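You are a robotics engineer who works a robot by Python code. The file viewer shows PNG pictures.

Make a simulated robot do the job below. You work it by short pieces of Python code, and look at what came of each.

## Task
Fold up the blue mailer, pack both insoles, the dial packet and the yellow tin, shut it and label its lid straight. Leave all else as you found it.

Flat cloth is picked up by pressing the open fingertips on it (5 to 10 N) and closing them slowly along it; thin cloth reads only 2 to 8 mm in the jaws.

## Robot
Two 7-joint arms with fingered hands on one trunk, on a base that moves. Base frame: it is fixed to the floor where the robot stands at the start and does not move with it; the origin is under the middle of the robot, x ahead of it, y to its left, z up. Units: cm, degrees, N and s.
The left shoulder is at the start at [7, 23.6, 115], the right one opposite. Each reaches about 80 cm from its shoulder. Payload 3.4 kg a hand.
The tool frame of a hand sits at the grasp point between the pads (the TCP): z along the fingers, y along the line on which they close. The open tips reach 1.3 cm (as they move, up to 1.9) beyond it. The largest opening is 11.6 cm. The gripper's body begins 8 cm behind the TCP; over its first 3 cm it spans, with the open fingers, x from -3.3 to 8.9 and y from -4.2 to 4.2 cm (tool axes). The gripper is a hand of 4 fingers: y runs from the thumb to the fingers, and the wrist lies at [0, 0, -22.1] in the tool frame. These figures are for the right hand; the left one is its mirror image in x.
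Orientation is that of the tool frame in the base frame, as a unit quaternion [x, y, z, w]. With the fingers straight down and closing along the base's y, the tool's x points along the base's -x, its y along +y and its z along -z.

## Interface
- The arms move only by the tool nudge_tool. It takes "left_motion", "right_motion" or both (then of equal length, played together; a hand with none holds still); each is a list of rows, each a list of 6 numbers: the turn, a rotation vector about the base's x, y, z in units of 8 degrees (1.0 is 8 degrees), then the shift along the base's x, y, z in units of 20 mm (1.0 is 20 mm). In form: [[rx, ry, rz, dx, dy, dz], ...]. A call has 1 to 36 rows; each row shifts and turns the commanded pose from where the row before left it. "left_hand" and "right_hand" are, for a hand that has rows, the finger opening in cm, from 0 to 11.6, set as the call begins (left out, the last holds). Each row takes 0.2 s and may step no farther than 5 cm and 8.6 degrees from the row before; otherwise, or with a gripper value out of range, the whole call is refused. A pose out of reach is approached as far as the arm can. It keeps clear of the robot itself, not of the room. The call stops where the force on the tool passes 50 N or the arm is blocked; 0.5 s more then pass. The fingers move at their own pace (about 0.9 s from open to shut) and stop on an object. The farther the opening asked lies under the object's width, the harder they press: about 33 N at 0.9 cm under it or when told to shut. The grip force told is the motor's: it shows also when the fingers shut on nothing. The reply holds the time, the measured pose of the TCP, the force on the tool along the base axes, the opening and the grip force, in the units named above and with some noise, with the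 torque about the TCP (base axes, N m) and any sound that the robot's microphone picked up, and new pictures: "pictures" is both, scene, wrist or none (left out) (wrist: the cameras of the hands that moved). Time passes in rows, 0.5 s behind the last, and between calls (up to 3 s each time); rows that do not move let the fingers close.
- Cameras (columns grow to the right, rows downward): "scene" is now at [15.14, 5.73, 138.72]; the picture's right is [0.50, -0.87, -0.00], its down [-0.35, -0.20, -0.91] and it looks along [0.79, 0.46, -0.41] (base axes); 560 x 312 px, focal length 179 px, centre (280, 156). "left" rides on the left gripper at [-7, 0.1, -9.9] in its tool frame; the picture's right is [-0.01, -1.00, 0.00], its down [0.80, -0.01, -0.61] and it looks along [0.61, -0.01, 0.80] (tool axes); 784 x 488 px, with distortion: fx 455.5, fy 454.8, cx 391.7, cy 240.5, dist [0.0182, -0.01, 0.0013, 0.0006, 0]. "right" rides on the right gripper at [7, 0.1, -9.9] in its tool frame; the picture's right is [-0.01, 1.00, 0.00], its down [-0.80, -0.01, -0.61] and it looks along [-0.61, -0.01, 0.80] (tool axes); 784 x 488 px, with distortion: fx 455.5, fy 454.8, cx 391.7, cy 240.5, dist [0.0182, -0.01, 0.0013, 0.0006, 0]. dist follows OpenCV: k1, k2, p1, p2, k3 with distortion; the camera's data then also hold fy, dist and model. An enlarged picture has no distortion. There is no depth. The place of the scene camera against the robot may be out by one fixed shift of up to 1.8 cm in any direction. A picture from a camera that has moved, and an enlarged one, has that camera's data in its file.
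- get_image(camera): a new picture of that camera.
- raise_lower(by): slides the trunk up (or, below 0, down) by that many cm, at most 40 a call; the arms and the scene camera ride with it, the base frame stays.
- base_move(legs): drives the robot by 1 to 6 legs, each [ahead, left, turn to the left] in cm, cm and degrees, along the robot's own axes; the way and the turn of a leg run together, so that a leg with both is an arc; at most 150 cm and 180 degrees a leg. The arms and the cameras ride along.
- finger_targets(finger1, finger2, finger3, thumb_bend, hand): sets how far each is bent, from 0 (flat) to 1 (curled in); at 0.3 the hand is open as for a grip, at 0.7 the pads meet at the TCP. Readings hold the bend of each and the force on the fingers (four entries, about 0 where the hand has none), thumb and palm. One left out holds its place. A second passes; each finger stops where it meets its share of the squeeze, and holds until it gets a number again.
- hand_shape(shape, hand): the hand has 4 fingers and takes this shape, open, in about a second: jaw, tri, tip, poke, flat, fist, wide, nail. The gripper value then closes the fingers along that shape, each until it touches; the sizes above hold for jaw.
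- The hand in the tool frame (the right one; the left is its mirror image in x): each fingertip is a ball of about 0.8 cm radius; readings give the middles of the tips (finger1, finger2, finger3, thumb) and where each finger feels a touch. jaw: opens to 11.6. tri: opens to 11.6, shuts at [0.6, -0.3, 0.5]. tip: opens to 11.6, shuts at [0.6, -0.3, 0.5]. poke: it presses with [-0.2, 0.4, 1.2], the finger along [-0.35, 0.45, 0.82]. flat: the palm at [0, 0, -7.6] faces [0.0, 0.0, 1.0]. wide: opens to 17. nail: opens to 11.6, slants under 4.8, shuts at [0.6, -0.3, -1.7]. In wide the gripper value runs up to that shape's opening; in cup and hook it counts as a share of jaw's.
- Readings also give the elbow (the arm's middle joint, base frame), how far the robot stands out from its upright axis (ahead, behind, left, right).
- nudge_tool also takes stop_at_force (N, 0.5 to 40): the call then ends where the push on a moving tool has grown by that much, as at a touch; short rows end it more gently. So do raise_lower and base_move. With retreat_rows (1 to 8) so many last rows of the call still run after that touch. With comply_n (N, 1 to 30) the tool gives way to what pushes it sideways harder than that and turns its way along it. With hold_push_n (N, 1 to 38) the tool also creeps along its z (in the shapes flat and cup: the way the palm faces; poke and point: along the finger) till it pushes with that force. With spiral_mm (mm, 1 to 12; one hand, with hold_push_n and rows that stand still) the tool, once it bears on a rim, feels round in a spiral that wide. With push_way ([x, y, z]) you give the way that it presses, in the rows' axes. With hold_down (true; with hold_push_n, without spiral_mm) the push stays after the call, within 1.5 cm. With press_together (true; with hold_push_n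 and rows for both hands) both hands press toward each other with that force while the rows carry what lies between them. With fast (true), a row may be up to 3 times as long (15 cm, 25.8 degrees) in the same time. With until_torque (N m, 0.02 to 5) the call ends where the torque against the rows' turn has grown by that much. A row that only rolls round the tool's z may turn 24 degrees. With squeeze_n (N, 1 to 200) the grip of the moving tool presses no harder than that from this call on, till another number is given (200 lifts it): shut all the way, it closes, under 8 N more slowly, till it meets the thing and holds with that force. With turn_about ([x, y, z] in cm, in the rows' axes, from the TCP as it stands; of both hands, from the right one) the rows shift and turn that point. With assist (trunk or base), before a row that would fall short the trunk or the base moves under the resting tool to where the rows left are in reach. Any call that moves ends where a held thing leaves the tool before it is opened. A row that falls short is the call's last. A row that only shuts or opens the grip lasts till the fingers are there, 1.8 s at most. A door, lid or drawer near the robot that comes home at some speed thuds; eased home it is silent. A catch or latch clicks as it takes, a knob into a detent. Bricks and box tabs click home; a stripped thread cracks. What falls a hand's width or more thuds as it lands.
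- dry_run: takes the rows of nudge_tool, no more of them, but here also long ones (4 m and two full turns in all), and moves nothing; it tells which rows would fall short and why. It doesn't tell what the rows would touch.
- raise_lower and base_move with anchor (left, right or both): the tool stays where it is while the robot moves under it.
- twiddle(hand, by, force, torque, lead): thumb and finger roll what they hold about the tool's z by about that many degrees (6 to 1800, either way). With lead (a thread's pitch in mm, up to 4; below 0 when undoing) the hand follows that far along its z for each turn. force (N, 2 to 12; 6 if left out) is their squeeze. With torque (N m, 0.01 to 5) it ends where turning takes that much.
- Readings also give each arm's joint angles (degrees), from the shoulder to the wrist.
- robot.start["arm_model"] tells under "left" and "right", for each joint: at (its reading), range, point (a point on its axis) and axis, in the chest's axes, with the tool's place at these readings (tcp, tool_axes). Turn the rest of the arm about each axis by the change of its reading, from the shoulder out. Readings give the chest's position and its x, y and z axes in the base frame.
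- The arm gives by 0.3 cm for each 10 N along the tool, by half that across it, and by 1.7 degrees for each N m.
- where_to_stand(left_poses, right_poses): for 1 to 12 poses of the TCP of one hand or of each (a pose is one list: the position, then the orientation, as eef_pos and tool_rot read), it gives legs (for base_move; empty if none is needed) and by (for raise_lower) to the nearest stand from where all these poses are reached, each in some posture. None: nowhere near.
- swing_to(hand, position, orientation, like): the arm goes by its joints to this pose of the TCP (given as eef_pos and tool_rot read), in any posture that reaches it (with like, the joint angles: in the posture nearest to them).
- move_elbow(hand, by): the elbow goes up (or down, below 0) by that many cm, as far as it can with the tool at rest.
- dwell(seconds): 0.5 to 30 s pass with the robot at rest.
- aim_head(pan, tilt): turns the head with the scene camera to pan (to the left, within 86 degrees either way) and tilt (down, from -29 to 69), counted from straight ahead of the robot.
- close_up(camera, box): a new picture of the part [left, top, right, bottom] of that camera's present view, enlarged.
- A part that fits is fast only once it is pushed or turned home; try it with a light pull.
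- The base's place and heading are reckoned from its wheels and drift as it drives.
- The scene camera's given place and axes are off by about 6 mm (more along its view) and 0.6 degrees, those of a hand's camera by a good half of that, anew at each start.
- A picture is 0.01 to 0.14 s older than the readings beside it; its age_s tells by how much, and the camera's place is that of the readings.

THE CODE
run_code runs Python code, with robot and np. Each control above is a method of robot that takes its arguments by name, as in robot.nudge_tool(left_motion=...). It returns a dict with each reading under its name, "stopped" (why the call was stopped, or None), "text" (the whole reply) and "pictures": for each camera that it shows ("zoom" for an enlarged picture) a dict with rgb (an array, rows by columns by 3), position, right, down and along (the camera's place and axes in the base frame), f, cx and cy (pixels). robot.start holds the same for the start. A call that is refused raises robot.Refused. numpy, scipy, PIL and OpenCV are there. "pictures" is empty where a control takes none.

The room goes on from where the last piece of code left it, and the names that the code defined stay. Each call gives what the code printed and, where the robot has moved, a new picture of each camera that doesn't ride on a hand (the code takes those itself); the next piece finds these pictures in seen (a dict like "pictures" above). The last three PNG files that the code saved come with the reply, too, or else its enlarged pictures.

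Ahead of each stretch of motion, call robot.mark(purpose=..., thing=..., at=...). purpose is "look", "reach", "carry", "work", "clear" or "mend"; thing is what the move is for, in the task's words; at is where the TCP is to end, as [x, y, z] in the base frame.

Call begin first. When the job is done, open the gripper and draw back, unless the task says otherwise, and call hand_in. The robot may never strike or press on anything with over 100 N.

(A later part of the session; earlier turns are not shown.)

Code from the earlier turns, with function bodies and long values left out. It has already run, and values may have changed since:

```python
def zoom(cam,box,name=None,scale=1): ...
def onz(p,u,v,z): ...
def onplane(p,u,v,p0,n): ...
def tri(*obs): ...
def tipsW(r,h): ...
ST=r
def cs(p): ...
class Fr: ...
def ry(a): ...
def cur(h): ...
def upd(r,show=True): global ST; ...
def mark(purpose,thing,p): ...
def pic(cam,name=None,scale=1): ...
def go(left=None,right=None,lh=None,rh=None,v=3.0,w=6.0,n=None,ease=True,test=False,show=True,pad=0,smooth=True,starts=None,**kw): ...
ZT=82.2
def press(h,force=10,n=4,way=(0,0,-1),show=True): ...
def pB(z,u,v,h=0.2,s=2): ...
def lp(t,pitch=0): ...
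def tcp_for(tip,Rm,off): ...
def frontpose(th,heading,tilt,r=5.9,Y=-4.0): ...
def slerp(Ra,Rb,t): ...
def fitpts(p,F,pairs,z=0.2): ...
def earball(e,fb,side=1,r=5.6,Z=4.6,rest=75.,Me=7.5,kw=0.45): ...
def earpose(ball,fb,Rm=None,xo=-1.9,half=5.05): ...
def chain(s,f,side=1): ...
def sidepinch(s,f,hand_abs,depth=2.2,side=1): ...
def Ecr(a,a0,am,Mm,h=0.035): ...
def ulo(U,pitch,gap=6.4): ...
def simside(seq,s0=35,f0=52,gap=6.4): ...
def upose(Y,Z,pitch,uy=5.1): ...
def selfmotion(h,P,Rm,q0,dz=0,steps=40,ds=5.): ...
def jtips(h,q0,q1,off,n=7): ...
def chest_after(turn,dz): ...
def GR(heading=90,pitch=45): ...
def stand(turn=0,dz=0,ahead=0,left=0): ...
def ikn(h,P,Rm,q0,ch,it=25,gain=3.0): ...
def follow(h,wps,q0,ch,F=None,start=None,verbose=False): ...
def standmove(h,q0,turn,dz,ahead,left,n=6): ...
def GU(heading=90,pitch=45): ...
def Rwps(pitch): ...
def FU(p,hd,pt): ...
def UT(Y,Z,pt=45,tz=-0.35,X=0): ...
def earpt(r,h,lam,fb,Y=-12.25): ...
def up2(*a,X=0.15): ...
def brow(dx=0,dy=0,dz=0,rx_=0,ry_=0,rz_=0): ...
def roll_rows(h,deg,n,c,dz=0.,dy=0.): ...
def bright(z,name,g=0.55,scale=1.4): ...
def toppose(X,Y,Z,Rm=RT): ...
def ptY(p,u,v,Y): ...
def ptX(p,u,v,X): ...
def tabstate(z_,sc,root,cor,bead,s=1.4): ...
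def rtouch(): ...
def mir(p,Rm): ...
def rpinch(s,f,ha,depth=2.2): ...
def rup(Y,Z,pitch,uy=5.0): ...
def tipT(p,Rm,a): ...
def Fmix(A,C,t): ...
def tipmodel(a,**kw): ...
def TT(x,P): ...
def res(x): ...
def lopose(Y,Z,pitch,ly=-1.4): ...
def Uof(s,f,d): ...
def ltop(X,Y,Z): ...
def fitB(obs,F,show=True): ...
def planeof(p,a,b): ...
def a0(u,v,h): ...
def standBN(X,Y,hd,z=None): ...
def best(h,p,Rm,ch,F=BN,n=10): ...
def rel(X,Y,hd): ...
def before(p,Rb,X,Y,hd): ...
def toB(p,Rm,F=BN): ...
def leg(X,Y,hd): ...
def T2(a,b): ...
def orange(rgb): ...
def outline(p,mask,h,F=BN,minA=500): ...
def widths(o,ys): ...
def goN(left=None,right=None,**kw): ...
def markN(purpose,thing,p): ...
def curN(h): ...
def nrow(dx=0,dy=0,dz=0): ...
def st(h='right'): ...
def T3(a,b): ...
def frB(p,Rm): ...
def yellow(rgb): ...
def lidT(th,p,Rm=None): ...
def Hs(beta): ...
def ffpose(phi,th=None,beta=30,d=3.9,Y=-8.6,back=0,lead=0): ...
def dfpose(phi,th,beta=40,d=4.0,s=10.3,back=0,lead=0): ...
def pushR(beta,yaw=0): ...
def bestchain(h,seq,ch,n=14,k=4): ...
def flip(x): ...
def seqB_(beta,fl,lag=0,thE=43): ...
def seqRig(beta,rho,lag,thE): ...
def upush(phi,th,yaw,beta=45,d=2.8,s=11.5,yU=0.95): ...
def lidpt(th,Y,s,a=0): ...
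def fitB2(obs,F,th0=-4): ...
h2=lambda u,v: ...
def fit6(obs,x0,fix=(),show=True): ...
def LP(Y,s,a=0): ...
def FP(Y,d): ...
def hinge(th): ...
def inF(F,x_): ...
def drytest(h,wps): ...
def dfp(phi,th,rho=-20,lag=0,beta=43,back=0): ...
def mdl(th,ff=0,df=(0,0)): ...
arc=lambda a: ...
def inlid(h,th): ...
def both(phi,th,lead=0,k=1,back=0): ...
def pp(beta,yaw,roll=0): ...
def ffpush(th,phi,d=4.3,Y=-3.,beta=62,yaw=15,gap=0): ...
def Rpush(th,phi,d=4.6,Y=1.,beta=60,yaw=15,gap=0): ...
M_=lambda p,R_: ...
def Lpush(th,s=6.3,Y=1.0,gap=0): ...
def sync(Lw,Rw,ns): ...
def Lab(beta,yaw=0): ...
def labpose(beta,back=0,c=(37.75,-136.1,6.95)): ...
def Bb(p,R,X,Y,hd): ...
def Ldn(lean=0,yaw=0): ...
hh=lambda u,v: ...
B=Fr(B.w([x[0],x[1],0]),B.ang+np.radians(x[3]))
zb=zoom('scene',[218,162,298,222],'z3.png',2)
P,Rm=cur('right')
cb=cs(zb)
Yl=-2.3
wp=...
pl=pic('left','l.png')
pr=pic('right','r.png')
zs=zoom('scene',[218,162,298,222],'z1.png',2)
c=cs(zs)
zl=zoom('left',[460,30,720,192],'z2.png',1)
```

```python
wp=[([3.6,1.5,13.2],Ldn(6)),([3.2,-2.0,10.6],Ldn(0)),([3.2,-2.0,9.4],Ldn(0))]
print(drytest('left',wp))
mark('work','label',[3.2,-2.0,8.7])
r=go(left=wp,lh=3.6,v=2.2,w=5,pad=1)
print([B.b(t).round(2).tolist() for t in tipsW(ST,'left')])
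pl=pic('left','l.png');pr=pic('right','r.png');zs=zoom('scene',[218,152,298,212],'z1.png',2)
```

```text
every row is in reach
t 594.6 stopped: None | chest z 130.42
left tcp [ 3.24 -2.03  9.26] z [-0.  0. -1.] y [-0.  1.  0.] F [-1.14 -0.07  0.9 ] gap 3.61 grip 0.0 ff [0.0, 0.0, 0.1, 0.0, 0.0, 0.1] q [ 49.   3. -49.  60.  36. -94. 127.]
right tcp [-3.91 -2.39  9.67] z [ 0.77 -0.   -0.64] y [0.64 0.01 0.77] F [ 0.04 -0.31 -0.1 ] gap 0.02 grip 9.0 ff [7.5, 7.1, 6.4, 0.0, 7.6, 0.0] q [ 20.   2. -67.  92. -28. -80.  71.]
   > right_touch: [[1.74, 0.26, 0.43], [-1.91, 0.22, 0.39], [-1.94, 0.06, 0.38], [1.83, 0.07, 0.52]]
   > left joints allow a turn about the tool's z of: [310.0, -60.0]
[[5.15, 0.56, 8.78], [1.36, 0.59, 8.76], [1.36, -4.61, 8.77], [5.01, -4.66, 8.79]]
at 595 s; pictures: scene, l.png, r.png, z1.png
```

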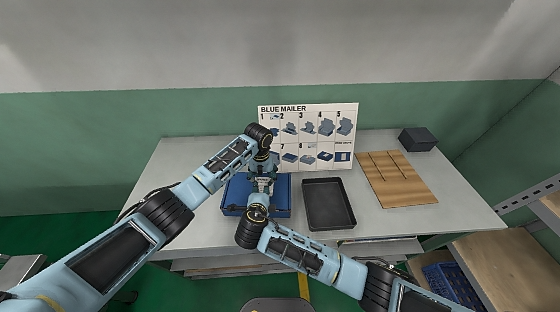

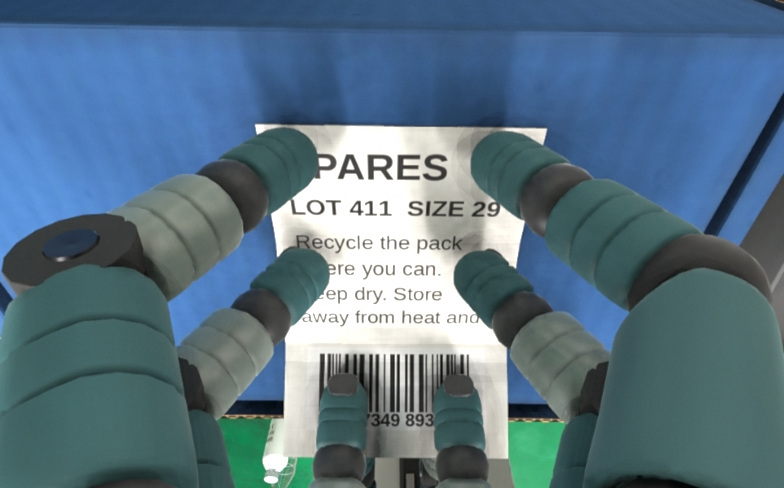

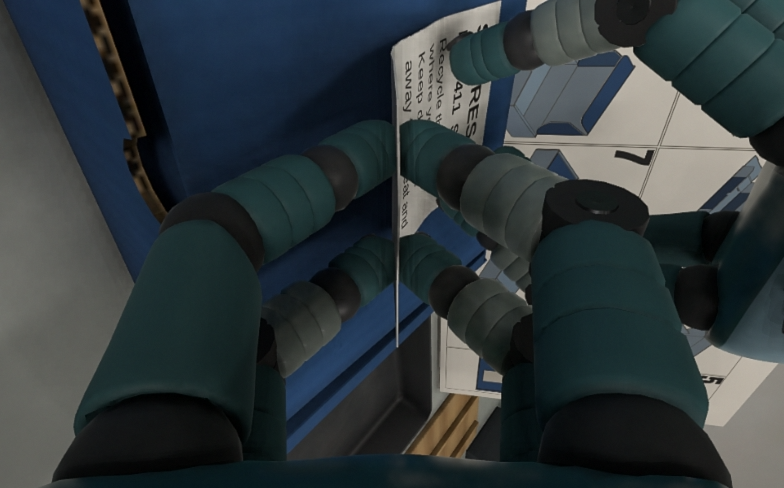

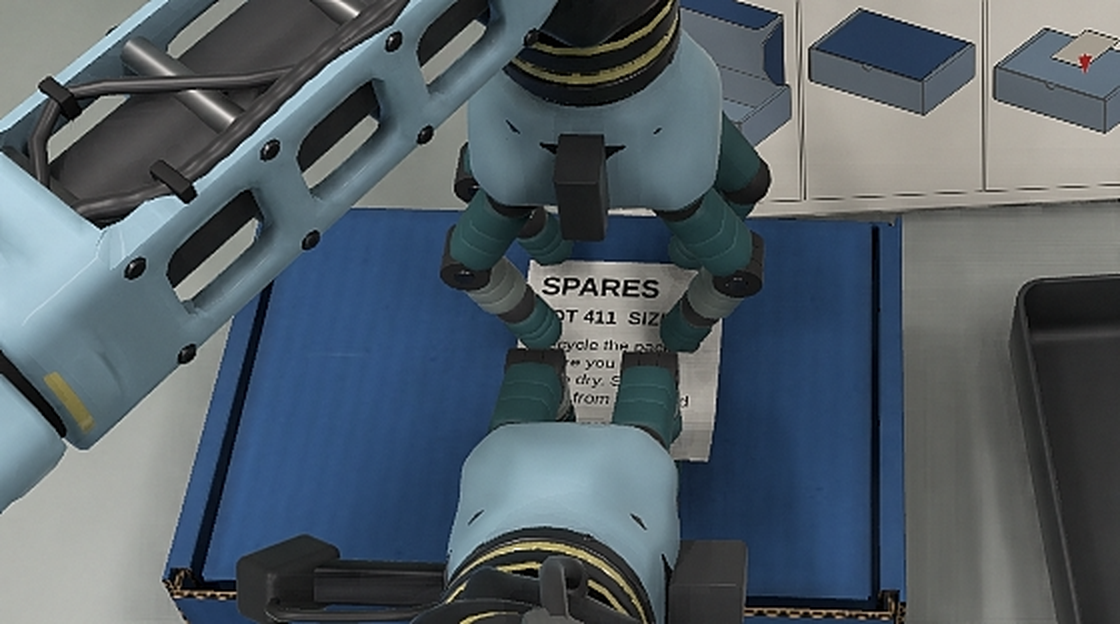

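```python
r=press('left',9,n=5)
print(r['text'][:900])
pl=pic('left','l.png');pr=pic('right','r.png')
```

```text
t 595.9 stopped: None | chest z 130.51
left tcp [ 3.18 -1.96  8.77] z [-0.01  0.   -1.  ] y [-0.  1.  0.] F [-0.32  0.89  9.  ] gap 3.65 grip 0.0 ff [0.0, 5.6, 2.2, 0.0, 0.8, 0.0] q [ 49.   3. -49.  58.  36. -94. 126.]
right tcp [-3.93 -2.39  9.65] z [ 0.77 -0.   -0.64] y [0.64 0.01 0.77] F [ 0.4 -1.  -1.7] gap 0.02 grip 9.0 ff [7.0, 7.2, 6.7, 0.1, 7.7, 0.1] q [ 20.   2. -67.  92. -28. -80.  71.]
   > left_touch: [-, [2.36, 2.8, 1.46], [2.31, -2.78, 1.23], [-2.1, -2.88, 1.49]]
   > right_touch: [[1.87, 0.18, 0.38], [-1.8, 0.2, 0.32], [-1.88, 0.1, 0.34], [1.82, 0.03, 0.45]]
   > left joints allow a turn about the tool's z of: [310.0, -60.0]
clock: 595.9
left_eef_pos: [55.86, 59.63, 90.97]
left_tool_rot: [-0.106, 0.994, 0.001, -0.005]
left_force: [-0.5, 0.8, 9.0]
left_mean force: [-0.03, 0.35, 4.64]
left_still pressing with: 9
left_wrist_torque: [0.06, 0.16, -0.01]
left_finger_gap: 3.65
left_grasp_force: 0.0
left_shape: jaw
left_bend: [0.58, 0.58, 0.58, 0.57]
left_finger forces: [0.0, 5.6, 2.2, 0.0, 0.8, 0.0]
left_fingertips: [[-1.91, 2.59, 0.48], [1.88, 2.62, 0.51], [1.95, -2.57, 0.41], [-1.76, -2.63, 0.46]]
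left_touch: [-, [2.36, 2.8, 1.46], [2.31, -2.78, 1.23], [-2.1, -2.88, 1.49]]
left_joint angles: [49.0, 2.6, -49.0, 58.0, 36.3, -93.5, 126.3]
left_elbow: [27.43, 70.36, 114.08]
right_eef_pos: [49.0, 57.73, 91.85]
right_tool_rot: [0.568, 0.706, 0.327, 0.268]
right_force: [0.6, -0.9, -1.7]
right_mean force: [0.61, 0.58, -0.88]
right_wrist_torque: [-0.02, 0.05, -0.02]
right_finger_gap: 0.02
right_grasp_force: 9.0
right_shap
at 596 s; pictures: scene, l.png, r.png
```

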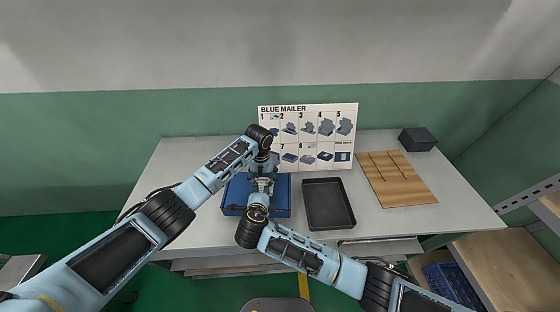

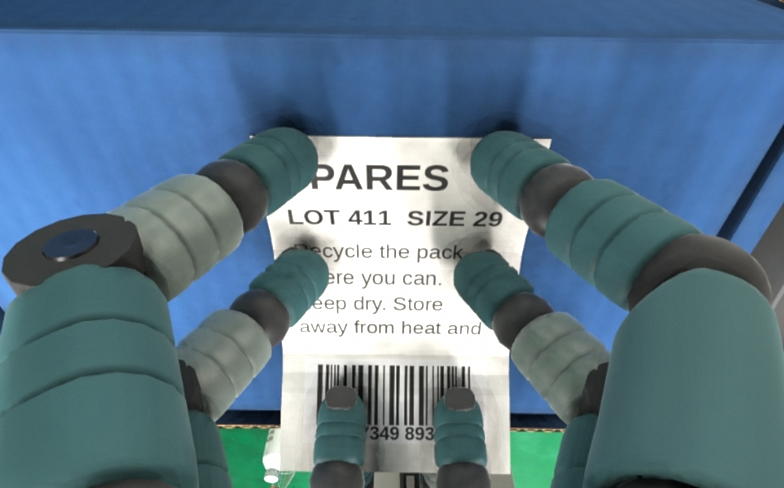

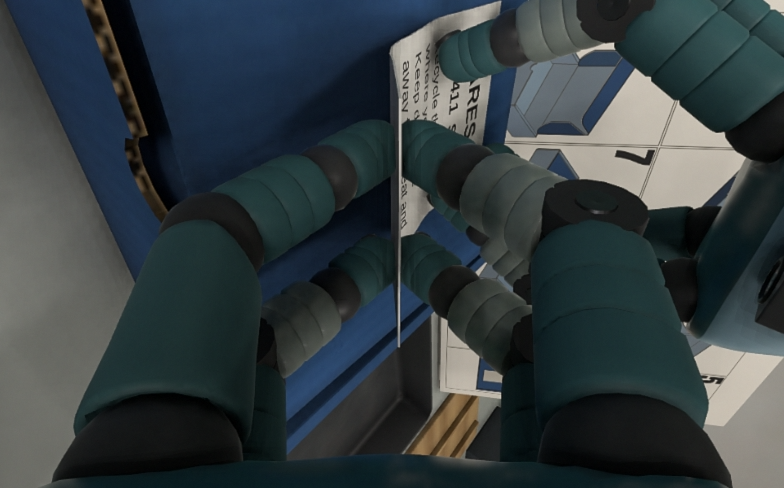

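```python
wp=[([-4.0,-2.35,9.85],Lab(40)),([-5.6,-2.35,10.3],Lab(41)),([-8.6,-2.35,11.0],Lab(41))]
mark('clear','label',wp[-1][0])
r=go(right=wp,rh=1.0,v=0.9,pad=1,stop_at_force=6)
pl=pic('left','l.png');pr=pic('right','r.png')
```

```text
t 598.0 stopped: stopped in row 6 (right hand): the force on the tool changed by as much as was asked; the commanded pose now lies on the row's line, as far along as the tool got | chest z 130.47
left tcp [ 3.25 -2.02  8.71] z [ 0. -0. -1.] y [-0.  1. -0.] F [-0.54  0.83  9.2 ] gap 3.49 grip 0.0 ff [3.7, 0.2, 0.0, 0.0, 5.5, 0.0] q [ 49.   3. -49.  59.  36. -93. 126.]
right tcp [-6.44 -2.33 10.71] z [ 0.75  0.   -0.66] y [ 0.66 -0.    0.75] F [-0.43 -0.11  0.7 ] gap 0.86 grip 6.5 ff [1.0, 2.0, 2.1, 0.0, 1.7, 0.0] q [ 17.   3. -67.  97. -29. -83.  70.]
   > left_touch: [[-2.34, 2.86, 1.41], -, -, [-2.26, -2.8, 1.38]]
   > right_touch: [[1.89, -0.16, 0.23], [-1.79, -0.13, 0.2], [-1.87, -0.21, 0.25], [1.83, -0.33, 0.3]]
   > right joints allow a turn about the tool's z of: [70.0, -310.0]
   > stopped in row 6 (right hand): the force on the tool changed by as much as was asked; the commanded pose now lies on the row's line, as far along as the tool got
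at 598 s; pictures: scene, l.png, r.png
```

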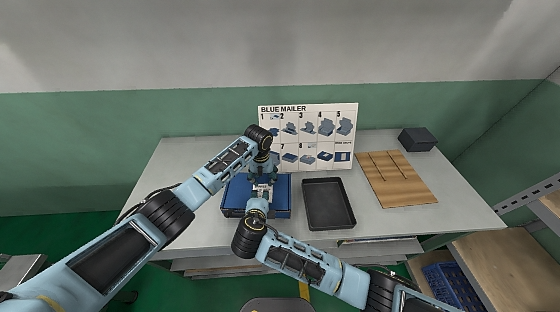

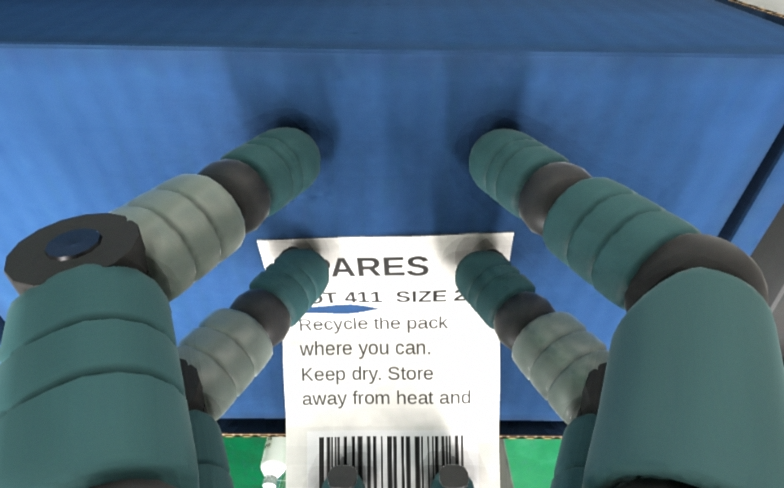

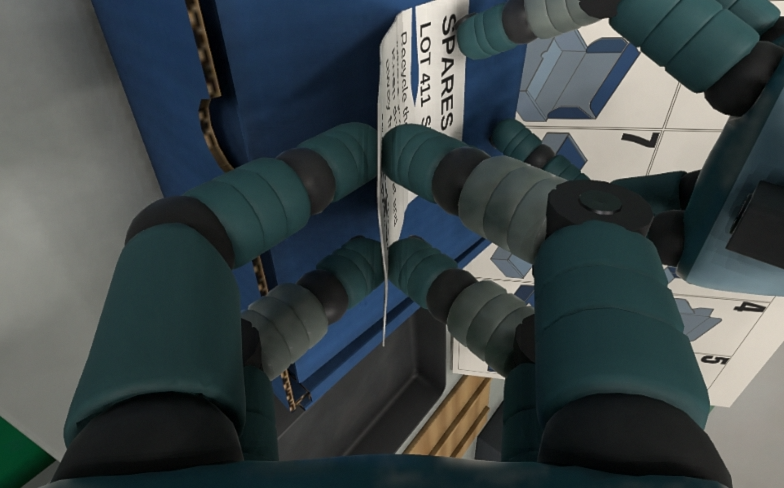

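```python
print(r['text'])
z1=zoom('right',[280,80,520,230],'z1.png',1)
z2=zoom('left',[200,200,600,450],'z2.png',1)
zs=zoom('scene',[218,162,298,222],'z3.png',2)
```

```text
clock: 598.0
left_eef_pos: [55.94, 59.58, 90.91]
left_tool_rot: [-0.106, 0.994, -0.002, 0.002]
left_force: [-0.7, 0.7, 9.2]
left_still pressing with: 9
left_wrist_torque: [-0.01, -0.19, -0.03]
left_finger_gap: 3.49
left_grasp_force: 0.0
left_shape: jaw
left_bend: [0.58, 0.57, 0.57, 0.58]
left_finger forces: [3.7, 0.2, 0.0, 0.0, 5.5, 0.0]
left_fingertips: [[-1.91, 2.47, 0.5], [1.88, 2.62, 0.51], [1.89, -2.57, 0.52], [-1.94, -2.66, 0.52]]
left_touch: [[-2.34, 2.86, 1.41], -, -, [-2.26, -2.8, 1.38]]
left_joint angles: [48.6, 3.0, -49.0, 58.8, 36.2, -92.9, 126.4]
left_elbow: [27.65, 70.35, 113.58]
right_eef_pos: [46.53, 57.27, 92.91]
right_tool_rot: [0.574, 0.706, 0.323, 0.26]
right_force: [-0.4, -0.2, 0.7]
right_wrist_torque: [-0.01, 0.0, -0.01]
right_finger_gap: 0.86
right_grasp_force: 6.5
right_shape: wide
right_bend: [0.72, 0.72, 0.71, 0.67]
right_finger forces: [1.0, 2.0, 2.1, 0.0, 1.7, 0.0]
right_fingertips: [[1.9, 0.53, 0.07], [-1.88, 0.55, 0.13], [-1.97, -0.81, 0.21], [1.73, -0.85, 0.29]]
right_touch: [[1.89, -0.16, 0.23], [-1.79, -0.13, 0.2], [-1.87, -0.21, 0.25], [1.83, -0.33, 0.3]]
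right_joint angles: [16.9, 2.6, -67.4, 96.8, -29.4, -83.4, 69.9]
right_elbow: [25.73, 24.1, 104.26]
right joints allow a turn about the tool's z of: [70.0, -310.0]
trunk travel left (down, up): [-81.1, 12.9]
robot x, y, heading: [4.9, 41.25, 13.8]
stands out: [63.5, 26.3, 30.6, 29.9]
chest position: [4.95, 41.57, 130.47]
chest axes: [[0.971, 0.2391, -0.0009], [-0.2391, 0.971, -0.0004], [0.0008, 0.0006, 1.0]]
head pan, tilt: [0.1, 48.0]
stopped in row 6 (right hand): the force on the tool changed by as much as was asked; the commanded pose now lies on the row's line, as far along as the tool got
at 598 s; pictures: z1.png, z2.png, z3.png
```

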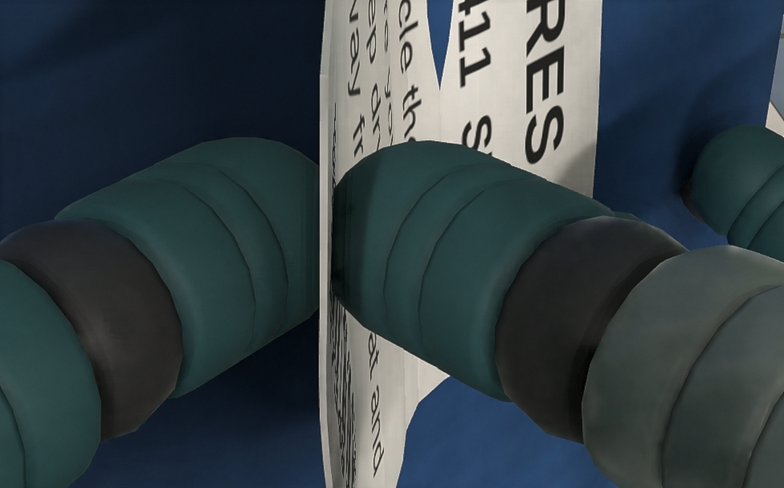

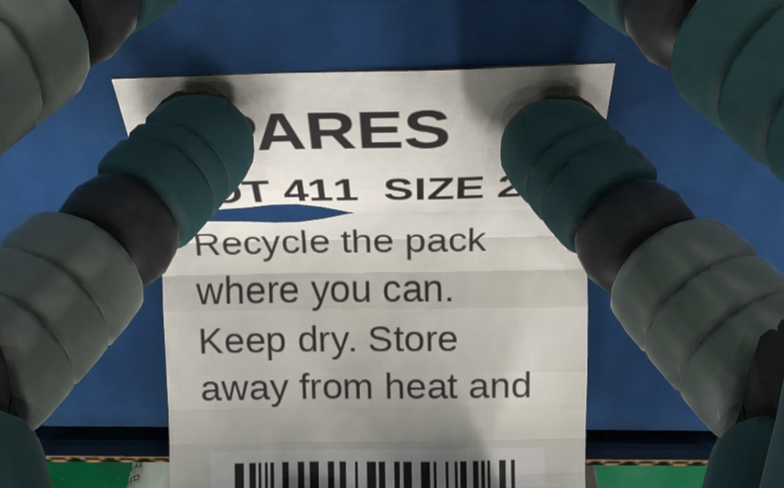

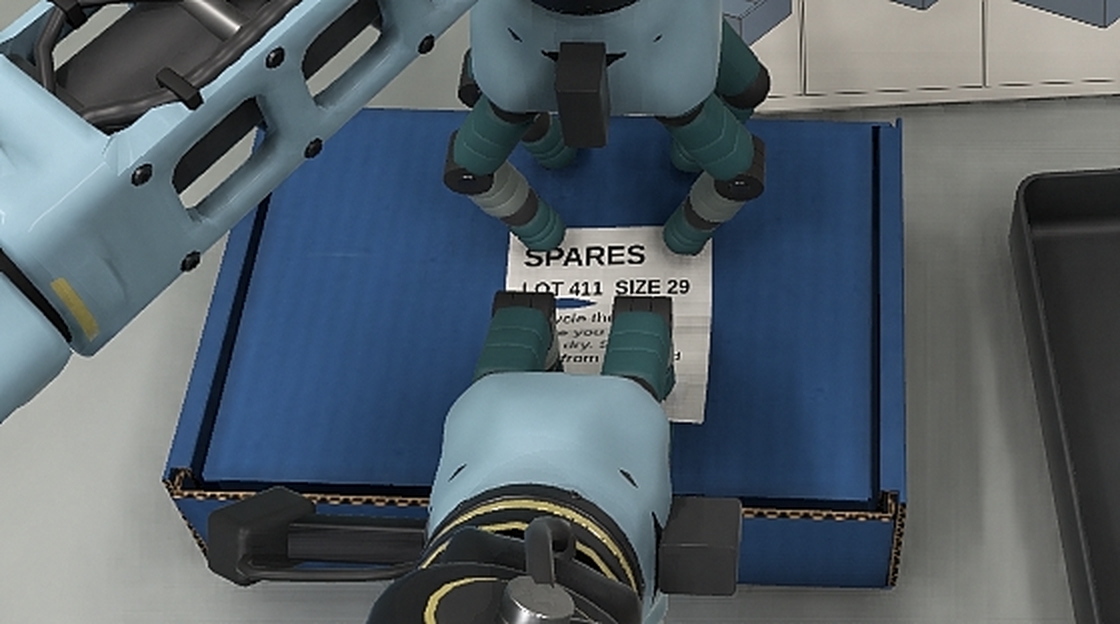

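```python
mark('mend','label',[4.0,-2.0,15.5])
r=go(left=[([3.25,-2.0,10.5],Ldn(0)),([4.0,-2.0,15.5],Ldn(0))],v=1.8,pad=1)
pl=pic('left','l.png');pr=pic('right','r.png');zs=zoom('scene',[218,162,298,222],'z3.png',2)
```

```text
t 599.9 stopped: None | chest z 130.52
left tcp [ 4.12 -1.91 15.2 ] z [-0.01  0.   -1.  ] y [-0.  1.  0.] F [-0.08 -0.39 -0.9 ] gap 3.48 grip 0.1 ff [0.0, 0.0, 0.0, 0.0, 0.0, 0.0] q [  53.    3.  -46.   63.   38. -102.  128.]
right tcp [-6.33 -2.33 10.58] z [ 0.75  0.   -0.66] y [ 0.66 -0.    0.75] F [0.31 0.04 0.8 ] gap 0.86 grip 1.7 ff [0.0, 0.1, 0.8, 0.1, 0.8, 0.0] q [ 17.   3. -67.  97. -30. -83.  70.]
   > right_touch: [-, -, [-1.91, -0.4, 0.34], [1.85, -0.38, 0.42]]
   > left joints allow a turn about the tool's z of: [310.0, -60.0]
at 600 s; pictures: scene, l.png, r.png, z3.png
```

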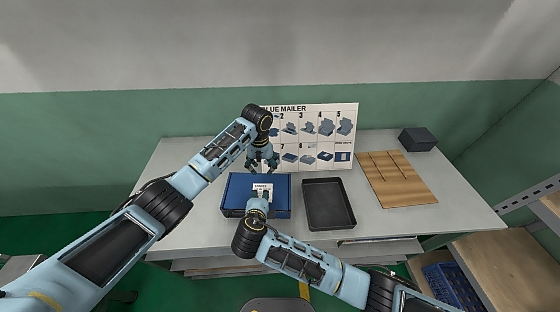

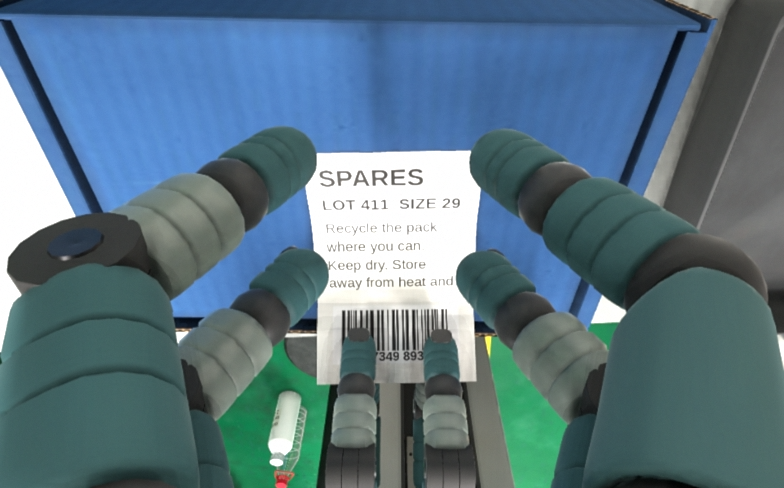

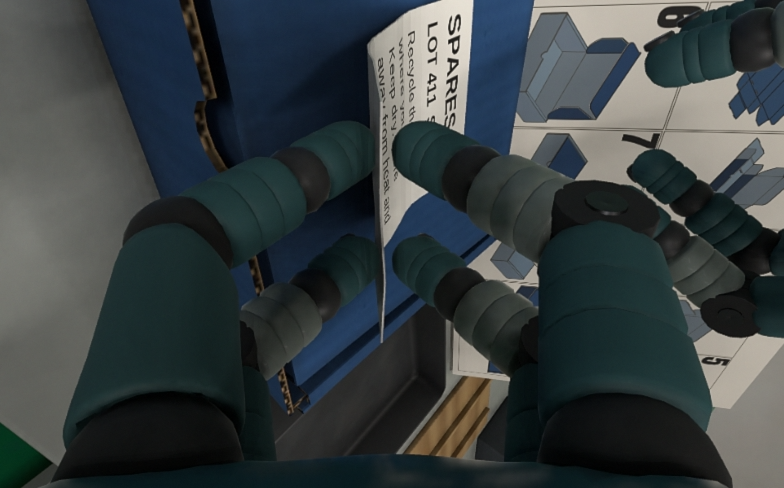

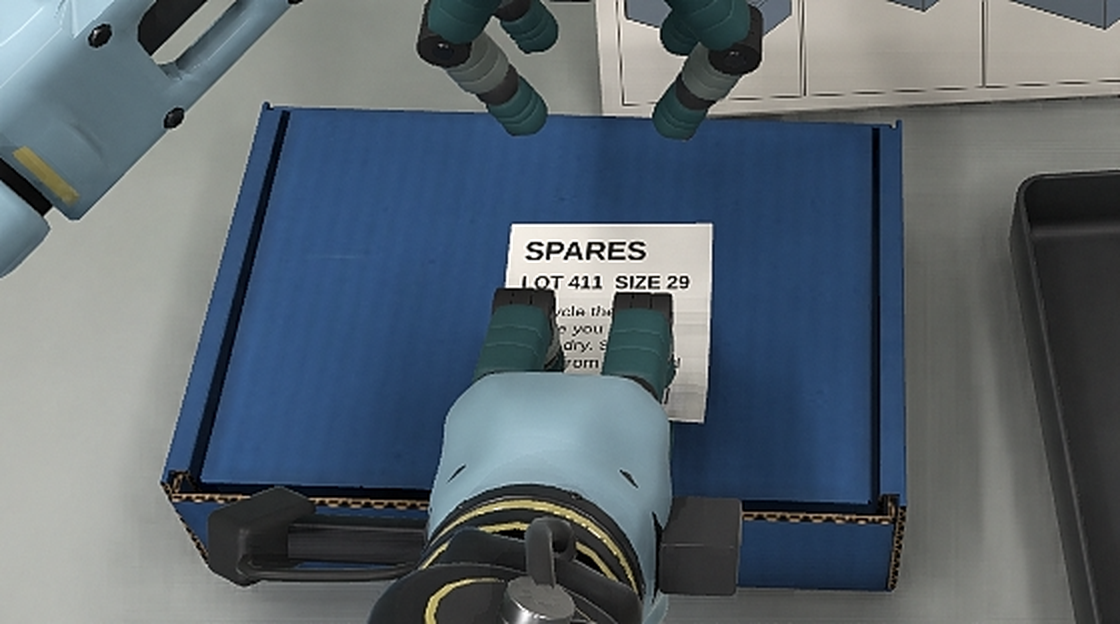

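```python
print({k:v for k,v in ST.items() if k.startswith('right_f') or k in('right_bend','right_touch')})
c=cs(zs)
obs=[(c,hh(265,103),[8.1,12.7,7.55]),(c,hh(899,121),[8.1,-12.7,7.55]),(c,hh(161,481),[-8.1,12.7,7.55]),(c,hh(906,507),[-8.1,-12.7,7.55]),
(c,hh(289,111),LP(11.5,0)),(c,hh(872,127),LP(-11.5,0)),(c,hh(200,481),LP(11.5,15.6)),(c,hh(869,503),LP(-11.5,15.6))]
x,_=fit6(obs,[0,0,0,0,0,0,0,90,90],fix=(2,4,5,6,8))
B=Fr(B.w([x[0],x[1],0]),B.ang+np.radians(x[3]))
print('scene',[B.b(onz(c,*hh(*uv),ZT+7.45)).round(2).tolist() for uv in [(511,225),(713,224),(505,285),(712,290)]])
print('left',[B.b(onz(pl,*uv,ZT+Z)).round(2).tolist() for uv,Z in [((9,19),7.5),((677,31),7.5),((576,318),7.2),((320,152),7.45),((470,151),7.45)]])
P,Rm=cur('right');print(B.b(P))
for uv in ((317,384),(476,382),(318,305),(475,303)):
    X=onplane(pl,*uv,P-Rm[:,1]*0.35,Rm[:,1]);print(B.b(X).round(2),(Rm.T@(X-P)).round(2))
```

```text
{'right_force': [0.3, 0.1, 0.8], 'right_finger_gap': 0.86, 'right_bend': [0.7, 0.7, 0.68, 0.67], 'right_finger forces': [0.0, 0.1, 0.8, 0.1, 0.8, 0.0], 'right_fingertips': [[1.94, 0.77, 0.31], [-1.9, 0.8, 0.32], [-1.89, -1.08, 0.32], [1.85, -1.07, 0.39]], 'right_touch': [None, None, [-1.91, -0.4, 0.34], [1.85, -0.38, 0.42]]}
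x [-0.24 -0.05  0.   -0.04  0.    0.    0.   92.11 90.  ] res [-0.0, 0.0, 0.1, 0.0, -0.1, 0.2, -0.0, 0.1, 0.1, -0.2, -0.1, -0.2, 0.0, 0.0, -0.0, -0.0]
scene [[2.82, 2.12, 7.45], [3.12, -5.54, 7.45], [0.2, 2.0, 7.45], [0.25, -5.67, 7.45]]
left [[7.61, 11.57, 7.5], [7.52, -11.88, 7.5], [-7.56, -12.34, 7.2], [2.62, 1.12, 7.45], [2.76, -5.17, 7.45]]
[-6.08 -2.29 10.58]
[-7.75  1.59 11.58] [ 3.88 -0.35 -1.91]
[-7.63 -6.15 11.44] [-3.86 -0.35 -1.73]
[-4.87  1.63  9.08] [ 3.92 -0.35  1.91]
[-4.74 -6.1   8.93] [-3.82 -0.35  2.09]
at 600 s; pictures: none, as the robot has not moved
```

```python
Rc=lambda b,d=-2.0: Lab(b)@ry(d)
print((Rc(20)[:,2]).round(3))
p0=B.b(cur('right')[0])
mark('mend','label',[-3.2,-2.3,14.5])
r=upd(robot.nudge_tool(right_motion=[[0.]*6]*2,right_hand=0.0,squeeze_n=9),True)
wp=[([-5.6,-2.3,12.2],Rc(33,-0.5)),([-4.6,-2.3,13.9],Rc(24,-1.5)),([-3.2,-2.3,14.5],Rc(20))]
r=go(right=wp,v=1.0,w=4,pad=1,stop_at_force=5)
pl=pic('left','l.png');pr=pic('right','r.png');zs=zoom('scene',[218,162,298,222],'z3.png',2)
```

```text
[ 0.94 -0.04 -0.34]
t 600.8 stopped: None | chest z 130.52
left tcp [ 4.36 -1.85 15.19] z [-0.01  0.   -1.  ] y [-0.  1.  0.] F [ 0.8  -0.58 -0.1 ] gap 3.48 grip 0.1 ff [0.0, 0.0, 0.1, 0.0, 0.0, 0.1] q [  53.    3.  -46.   63.   38. -102.  128.]
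right tcp [-6.09 -2.3  10.57] z [ 0.76  0.   -0.66] y [ 0.66 -0.    0.76] F [-0.02  0.41  0.3 ] gap 0.54 grip 9.0 ff [5.0, 6.2, 5.0, 0.0, 4.7, 0.1] q [ 17.   3. -68.  97. -30. -84.  70.]
   > right_touch: [[1.87, -0.15, 0.19], [-1.82, -0.13, 0.3], [-1.94, -0.14, 0.32], [1.78, -0.22, 0.27]]
   > right joints allow a turn about the tool's z of: [70.0, -310.0]
t 603.5 stopped: None | chest z 130.53
left tcp [ 4.35 -1.86 15.19] z [-0.01  0.   -1.  ] y [-0.  1.  0.] F [ 0.47 -0.2   0.9 ] gap 3.48 grip 0.0 ff [0.1, 0.1, 0.0, 0.0, 0.1, 0.0] q [  53.    3.  -46.   64.   38. -102.  128.]
right tcp [-3.13 -2.19 14.58] z [ 0.94 -0.03 -0.34] y [0.34 0.   0.94] F [0.18 0.37 0.1 ] gap 0.4 grip 8.7 ff [5.3, 6.0, 5.1, 0.0, 6.4, 0.0] q [ 20.   3. -74.  92. -49. -80.  81.]
   > right_touch: [[1.83, -0.12, 0.15], [-1.9, -0.1, 0.33], [-1.94, -0.24, 0.29], [1.79, -0.18, 0.38]]
   > right joints allow a turn about the tool's z of: [100.0, -320.0]
at 603 s; pictures: scene, l.png, r.png, z3.png
```

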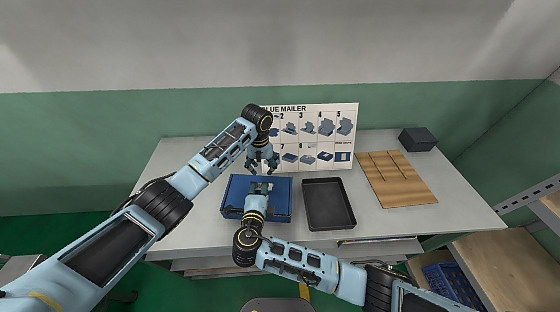

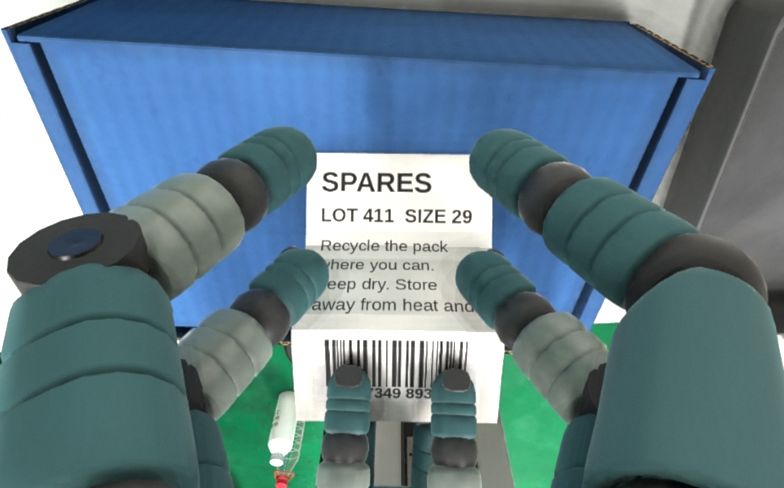

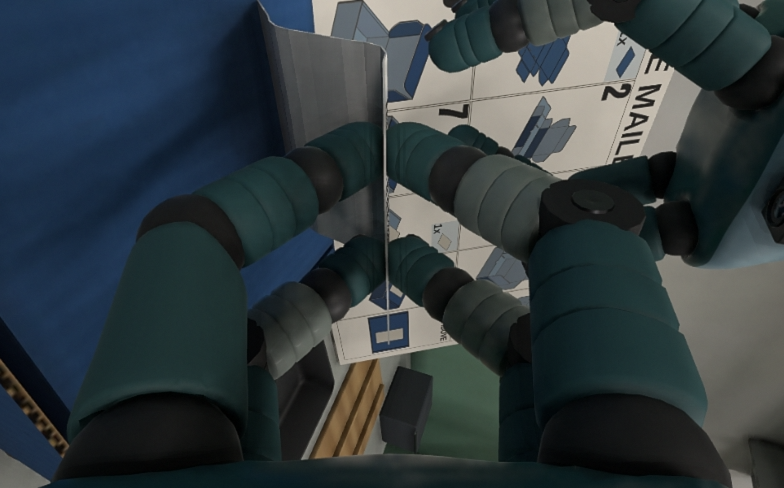

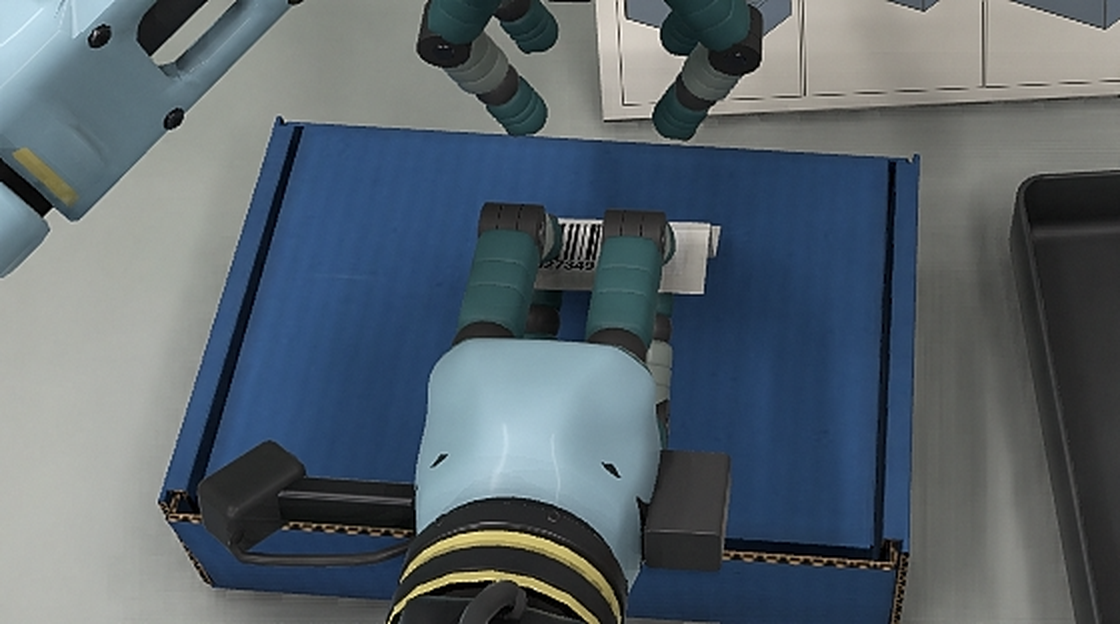

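```python
c=cs(zs)
obs=[(c,hh(278,117),[8.1,12.7,7.55]),(c,hh(918,155),[8.1,-12.7,7.55]),(c,hh(159,500),[-8.1,12.7,7.55]),(c,hh(908,553),[-8.1,-12.7,7.55]),
(c,hh(303,126),LP(11.5,0)),(c,hh(888,160),LP(-11.5,0)),(c,hh(872,547),LP(-11.5,15.6))]
x,_=fit6(obs,[0,0,0,0,0,0,0,90,90],fix=(2,4,5,6,8))
B=Fr(B.w([x[0],x[1],0]),B.ang+np.radians(x[3]))
print('scene',[B.b(onz(c,*hh(*uv),ZT+7.45)).round(2).tolist() for uv in [(721,226)]])
print('left',[B.b(onz(pl,*uv,ZT+Z)).round(2).tolist() for uv,Z in [((41,42),7.5),((677,77),7.5),((576,343),7.2),((320,153),7.45),((470,155),7.45)]])
print(B.b(cur('right')[0]))
z1=zoom('right',[200,0,460,160],'z1.png',1)
z2=zoom('left',[250,110,570,310],'z2.png',1)
z3=zoom('scene',[244,170,284,194],'z3.png',2)
```

```text
x [-1.13 -0.38  0.   -2.1   0.    0.    0.   92.51 90.  ] res [-0.0, 0.0, 0.0, 0.0, -0.1, 0.1, -0.0, 0.1, 0.1, -0.2, -0.0, -0.2, -0.0, -0.0]
scene [[4.37, -5.3, 7.45]]
left [[7.57, 11.45, 7.5], [7.49, -11.86, 7.5], [-8.08, -12.8, 7.2], [3.65, 1.64, 7.45], [3.88, -4.67, 7.45]]
[-1.93 -1.88 14.58]
at 603 s; pictures: z1.png, z2.png, z3.png
```

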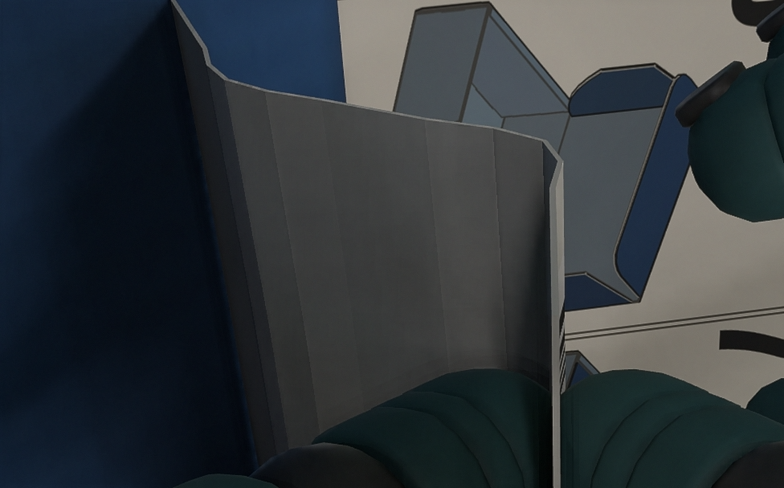

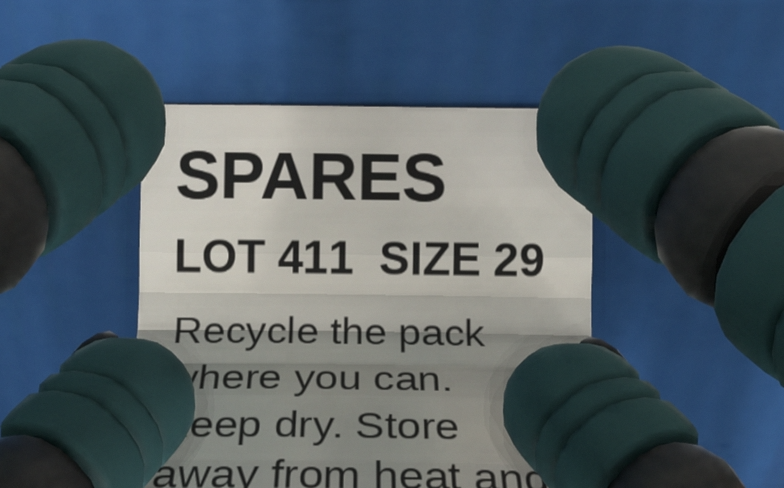

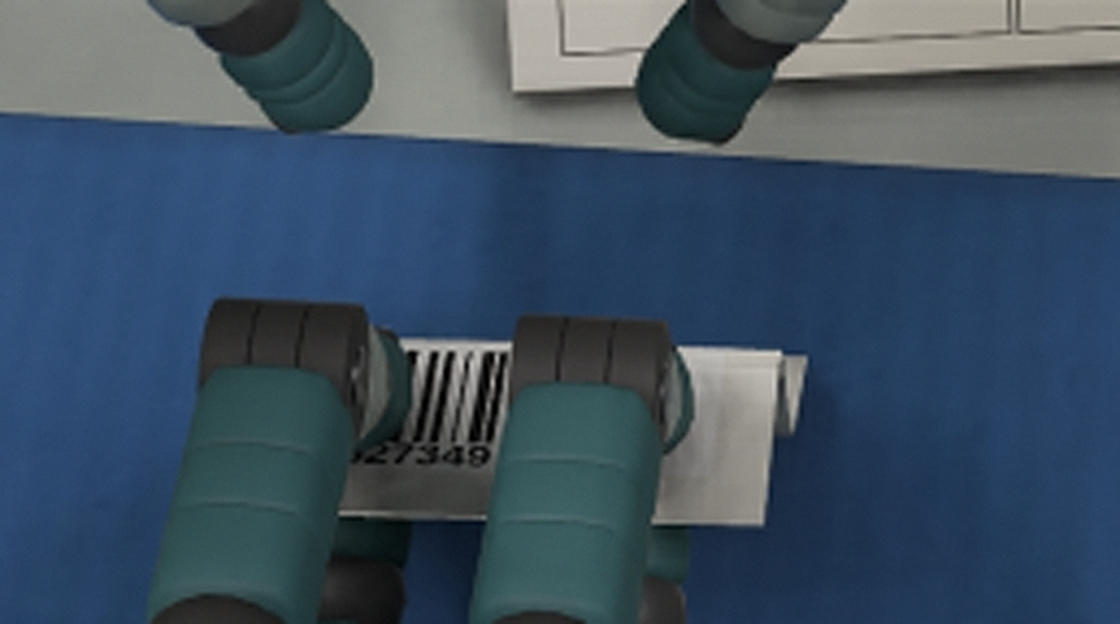

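```python
c3=cs(z3)
for uvS,uvL in (((807,356),(591,109)),((793,434),(592,280))):
    X,e=tri((c3,*hh(*uvS)),(z2,*uvL));print(B.b(X).round(2),e)
# left edge profile from the right camera on plane Y=2.2
for Y in (2.0,2.3):
  print([B.b(onplane(z1,u,v,B.w([0,Y,0]),B.wR(np.eye(3))[:,1])).round(2)[[0,2]].tolist() for u,v in [(174,0),(207,52),(210,66),(226,80),(350,106),(497,127),(545,140),(562,160)]])
print([B.b(onplane(z2,u,v,B.w([0,2.2,0]),B.wR(np.eye(3))[:,1])).round(2)[[0,2]].tolist() for u,v in [(143,104),(140,240),(138,290),(136,330)]])
print([B.b(onz(z2,u,v,ZT+7.45)).round(2).tolist() for u,v in [(165,104),(538,108)]])
```

```text
[ 4.13 -5.41  7.86] [0.06, 0.06]
[ 1.76 -5.52  9.5 ] [0.12, 0.12]
[[4.07, 7.26], [1.78, 9.15], [1.24, 9.52], [0.79, 9.98], [0.32, 11.53], [0.12, 13.02], [-0.12, 13.55], [-0.62, 13.89]]
[[2.56, 8.31], [0.49, 10.01], [0.0, 10.35], [-0.41, 10.76], [-0.83, 12.16], [-1.0, 13.5], [-1.22, 13.98], [-1.68, 14.28]]
[[3.51, 7.21], [1.47, 8.42], [0.76, 8.96], [0.22, 9.42]]
[[3.66, 1.78, 7.45], [3.91, -4.65, 7.45]]
at 603 s; pictures: none, as the robot has not moved
```

```python
wp=[([-1.3,-2.0,15.0],Rc(20,-1.2)),([-0.45,-2.1,15.0],Rc(20,-2.0))]
mark('mend','label',wp[-1][0])
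r=go(right=wp,v=0.5,w=2,pad=1,stop_at_force=4)
pl=pic('left','l.png');pr=pic('right','r.png');zs=zoom('scene',[218,164,298,226],'z3.png',2)
```

```text
t 604.7 stopped: None | chest z 130.52
left tcp [ 5.54 -1.26 15.18] z [-0.01  0.   -1.  ] y [-0.04  1.    0.  ] F [ 0.25  0.26 -0.4 ] gap 3.48 grip 0.0 ff [0.0, 0.0, 0.0, 0.0, 0.0, 0.1] q [  53.    3.  -46.   64.   38. -102.  128.]
right tcp [-0.67 -2.26 14.92] z [ 0.94 -0.03 -0.34] y [ 0.34 -0.    0.94] F [ 0.23 -0.45 -0.2 ] gap 0.4 grip 9.0 ff [5.4, 5.8, 5.1, 0.0, 6.0, 0.0] q [ 20.   2. -72.  90. -49. -80.  81.]
   > right_touch: [[1.97, -0.08, 0.29], [-1.84, -0.14, 0.4], [-1.89, -0.25, 0.29], [1.79, -0.13, 0.38]]
   > right joints allow a turn about the tool's z of: [100.0, -310.0]
at 605 s; pictures: scene, l.png, r.png, z3.png
```

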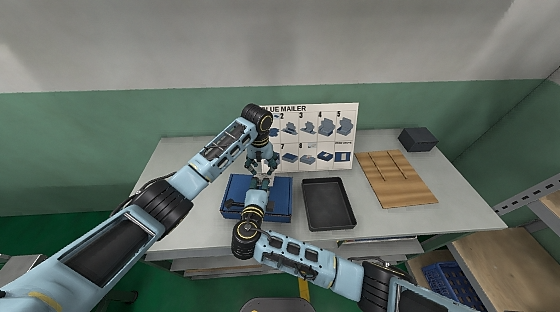

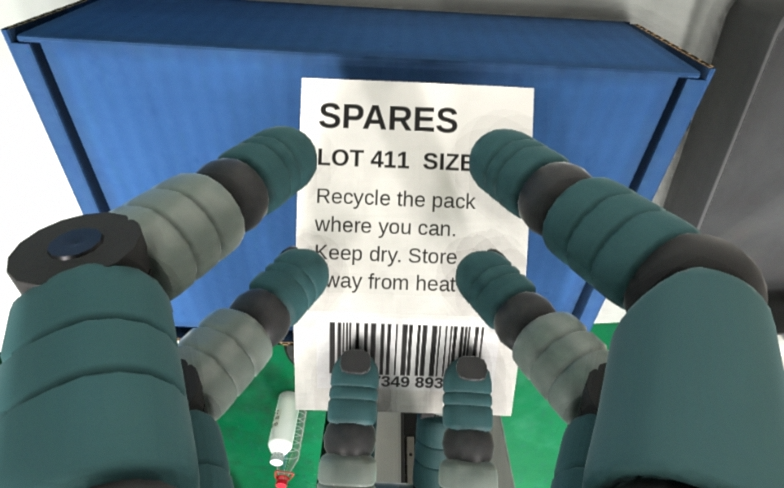

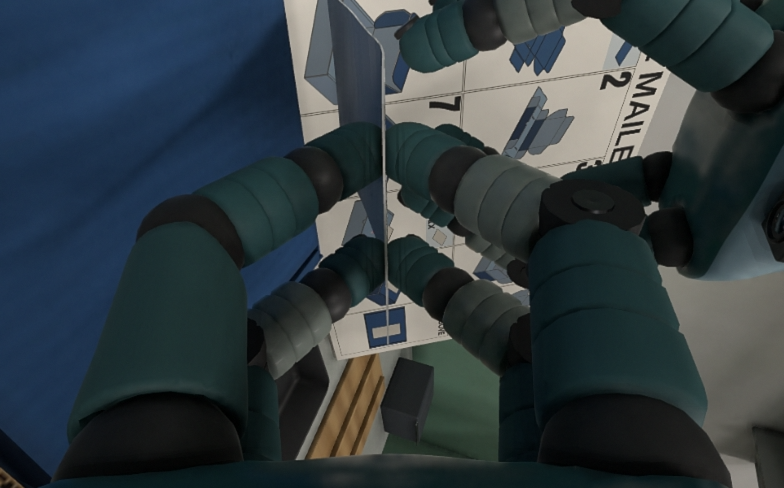

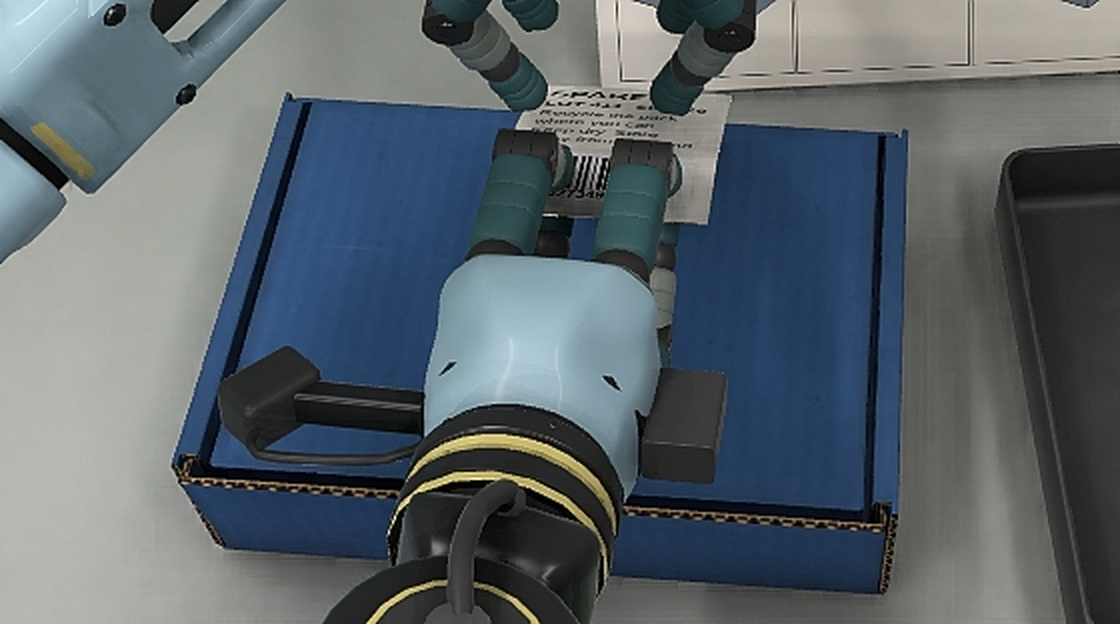

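```python
c=cs(zs)
obs=[(c,hh(288,93),[8.1,12.7,7.55]),(c,hh(907,130),[8.1,-12.7,7.55]),(c,hh(171,465),[-8.1,12.7,7.55]),(c,hh(899,516),[-8.1,-12.7,7.55]),
(c,hh(313,102),LP(11.5,0)),(c,hh(879,135),LP(-11.5,0)),(c,hh(211,466),LP(11.5,15.6)),(c,hh(863,511),LP(-11.5,15.6))]
x,_=fit6(obs,[0,0,0,0,0,0,0,90,90],fix=(2,4,5,6,8))
z1=zoom('scene',[250,168,282,190],'z1.png',2)
z2=zoom('left',[200,50,640,440],'z2.png',2)
```

```text
x [-0.04 -0.03  0.   -0.05  0.    0.    0.   92.42 90.  ] res [-0.0, 0.1, 0.0, 0.0, -0.0, 0.1, -0.1, 0.1, 0.1, -0.1, -0.0, -0.1, 0.0, -0.0, -0.0, -0.0]
at 605 s; pictures: z1.png, z2.png
```

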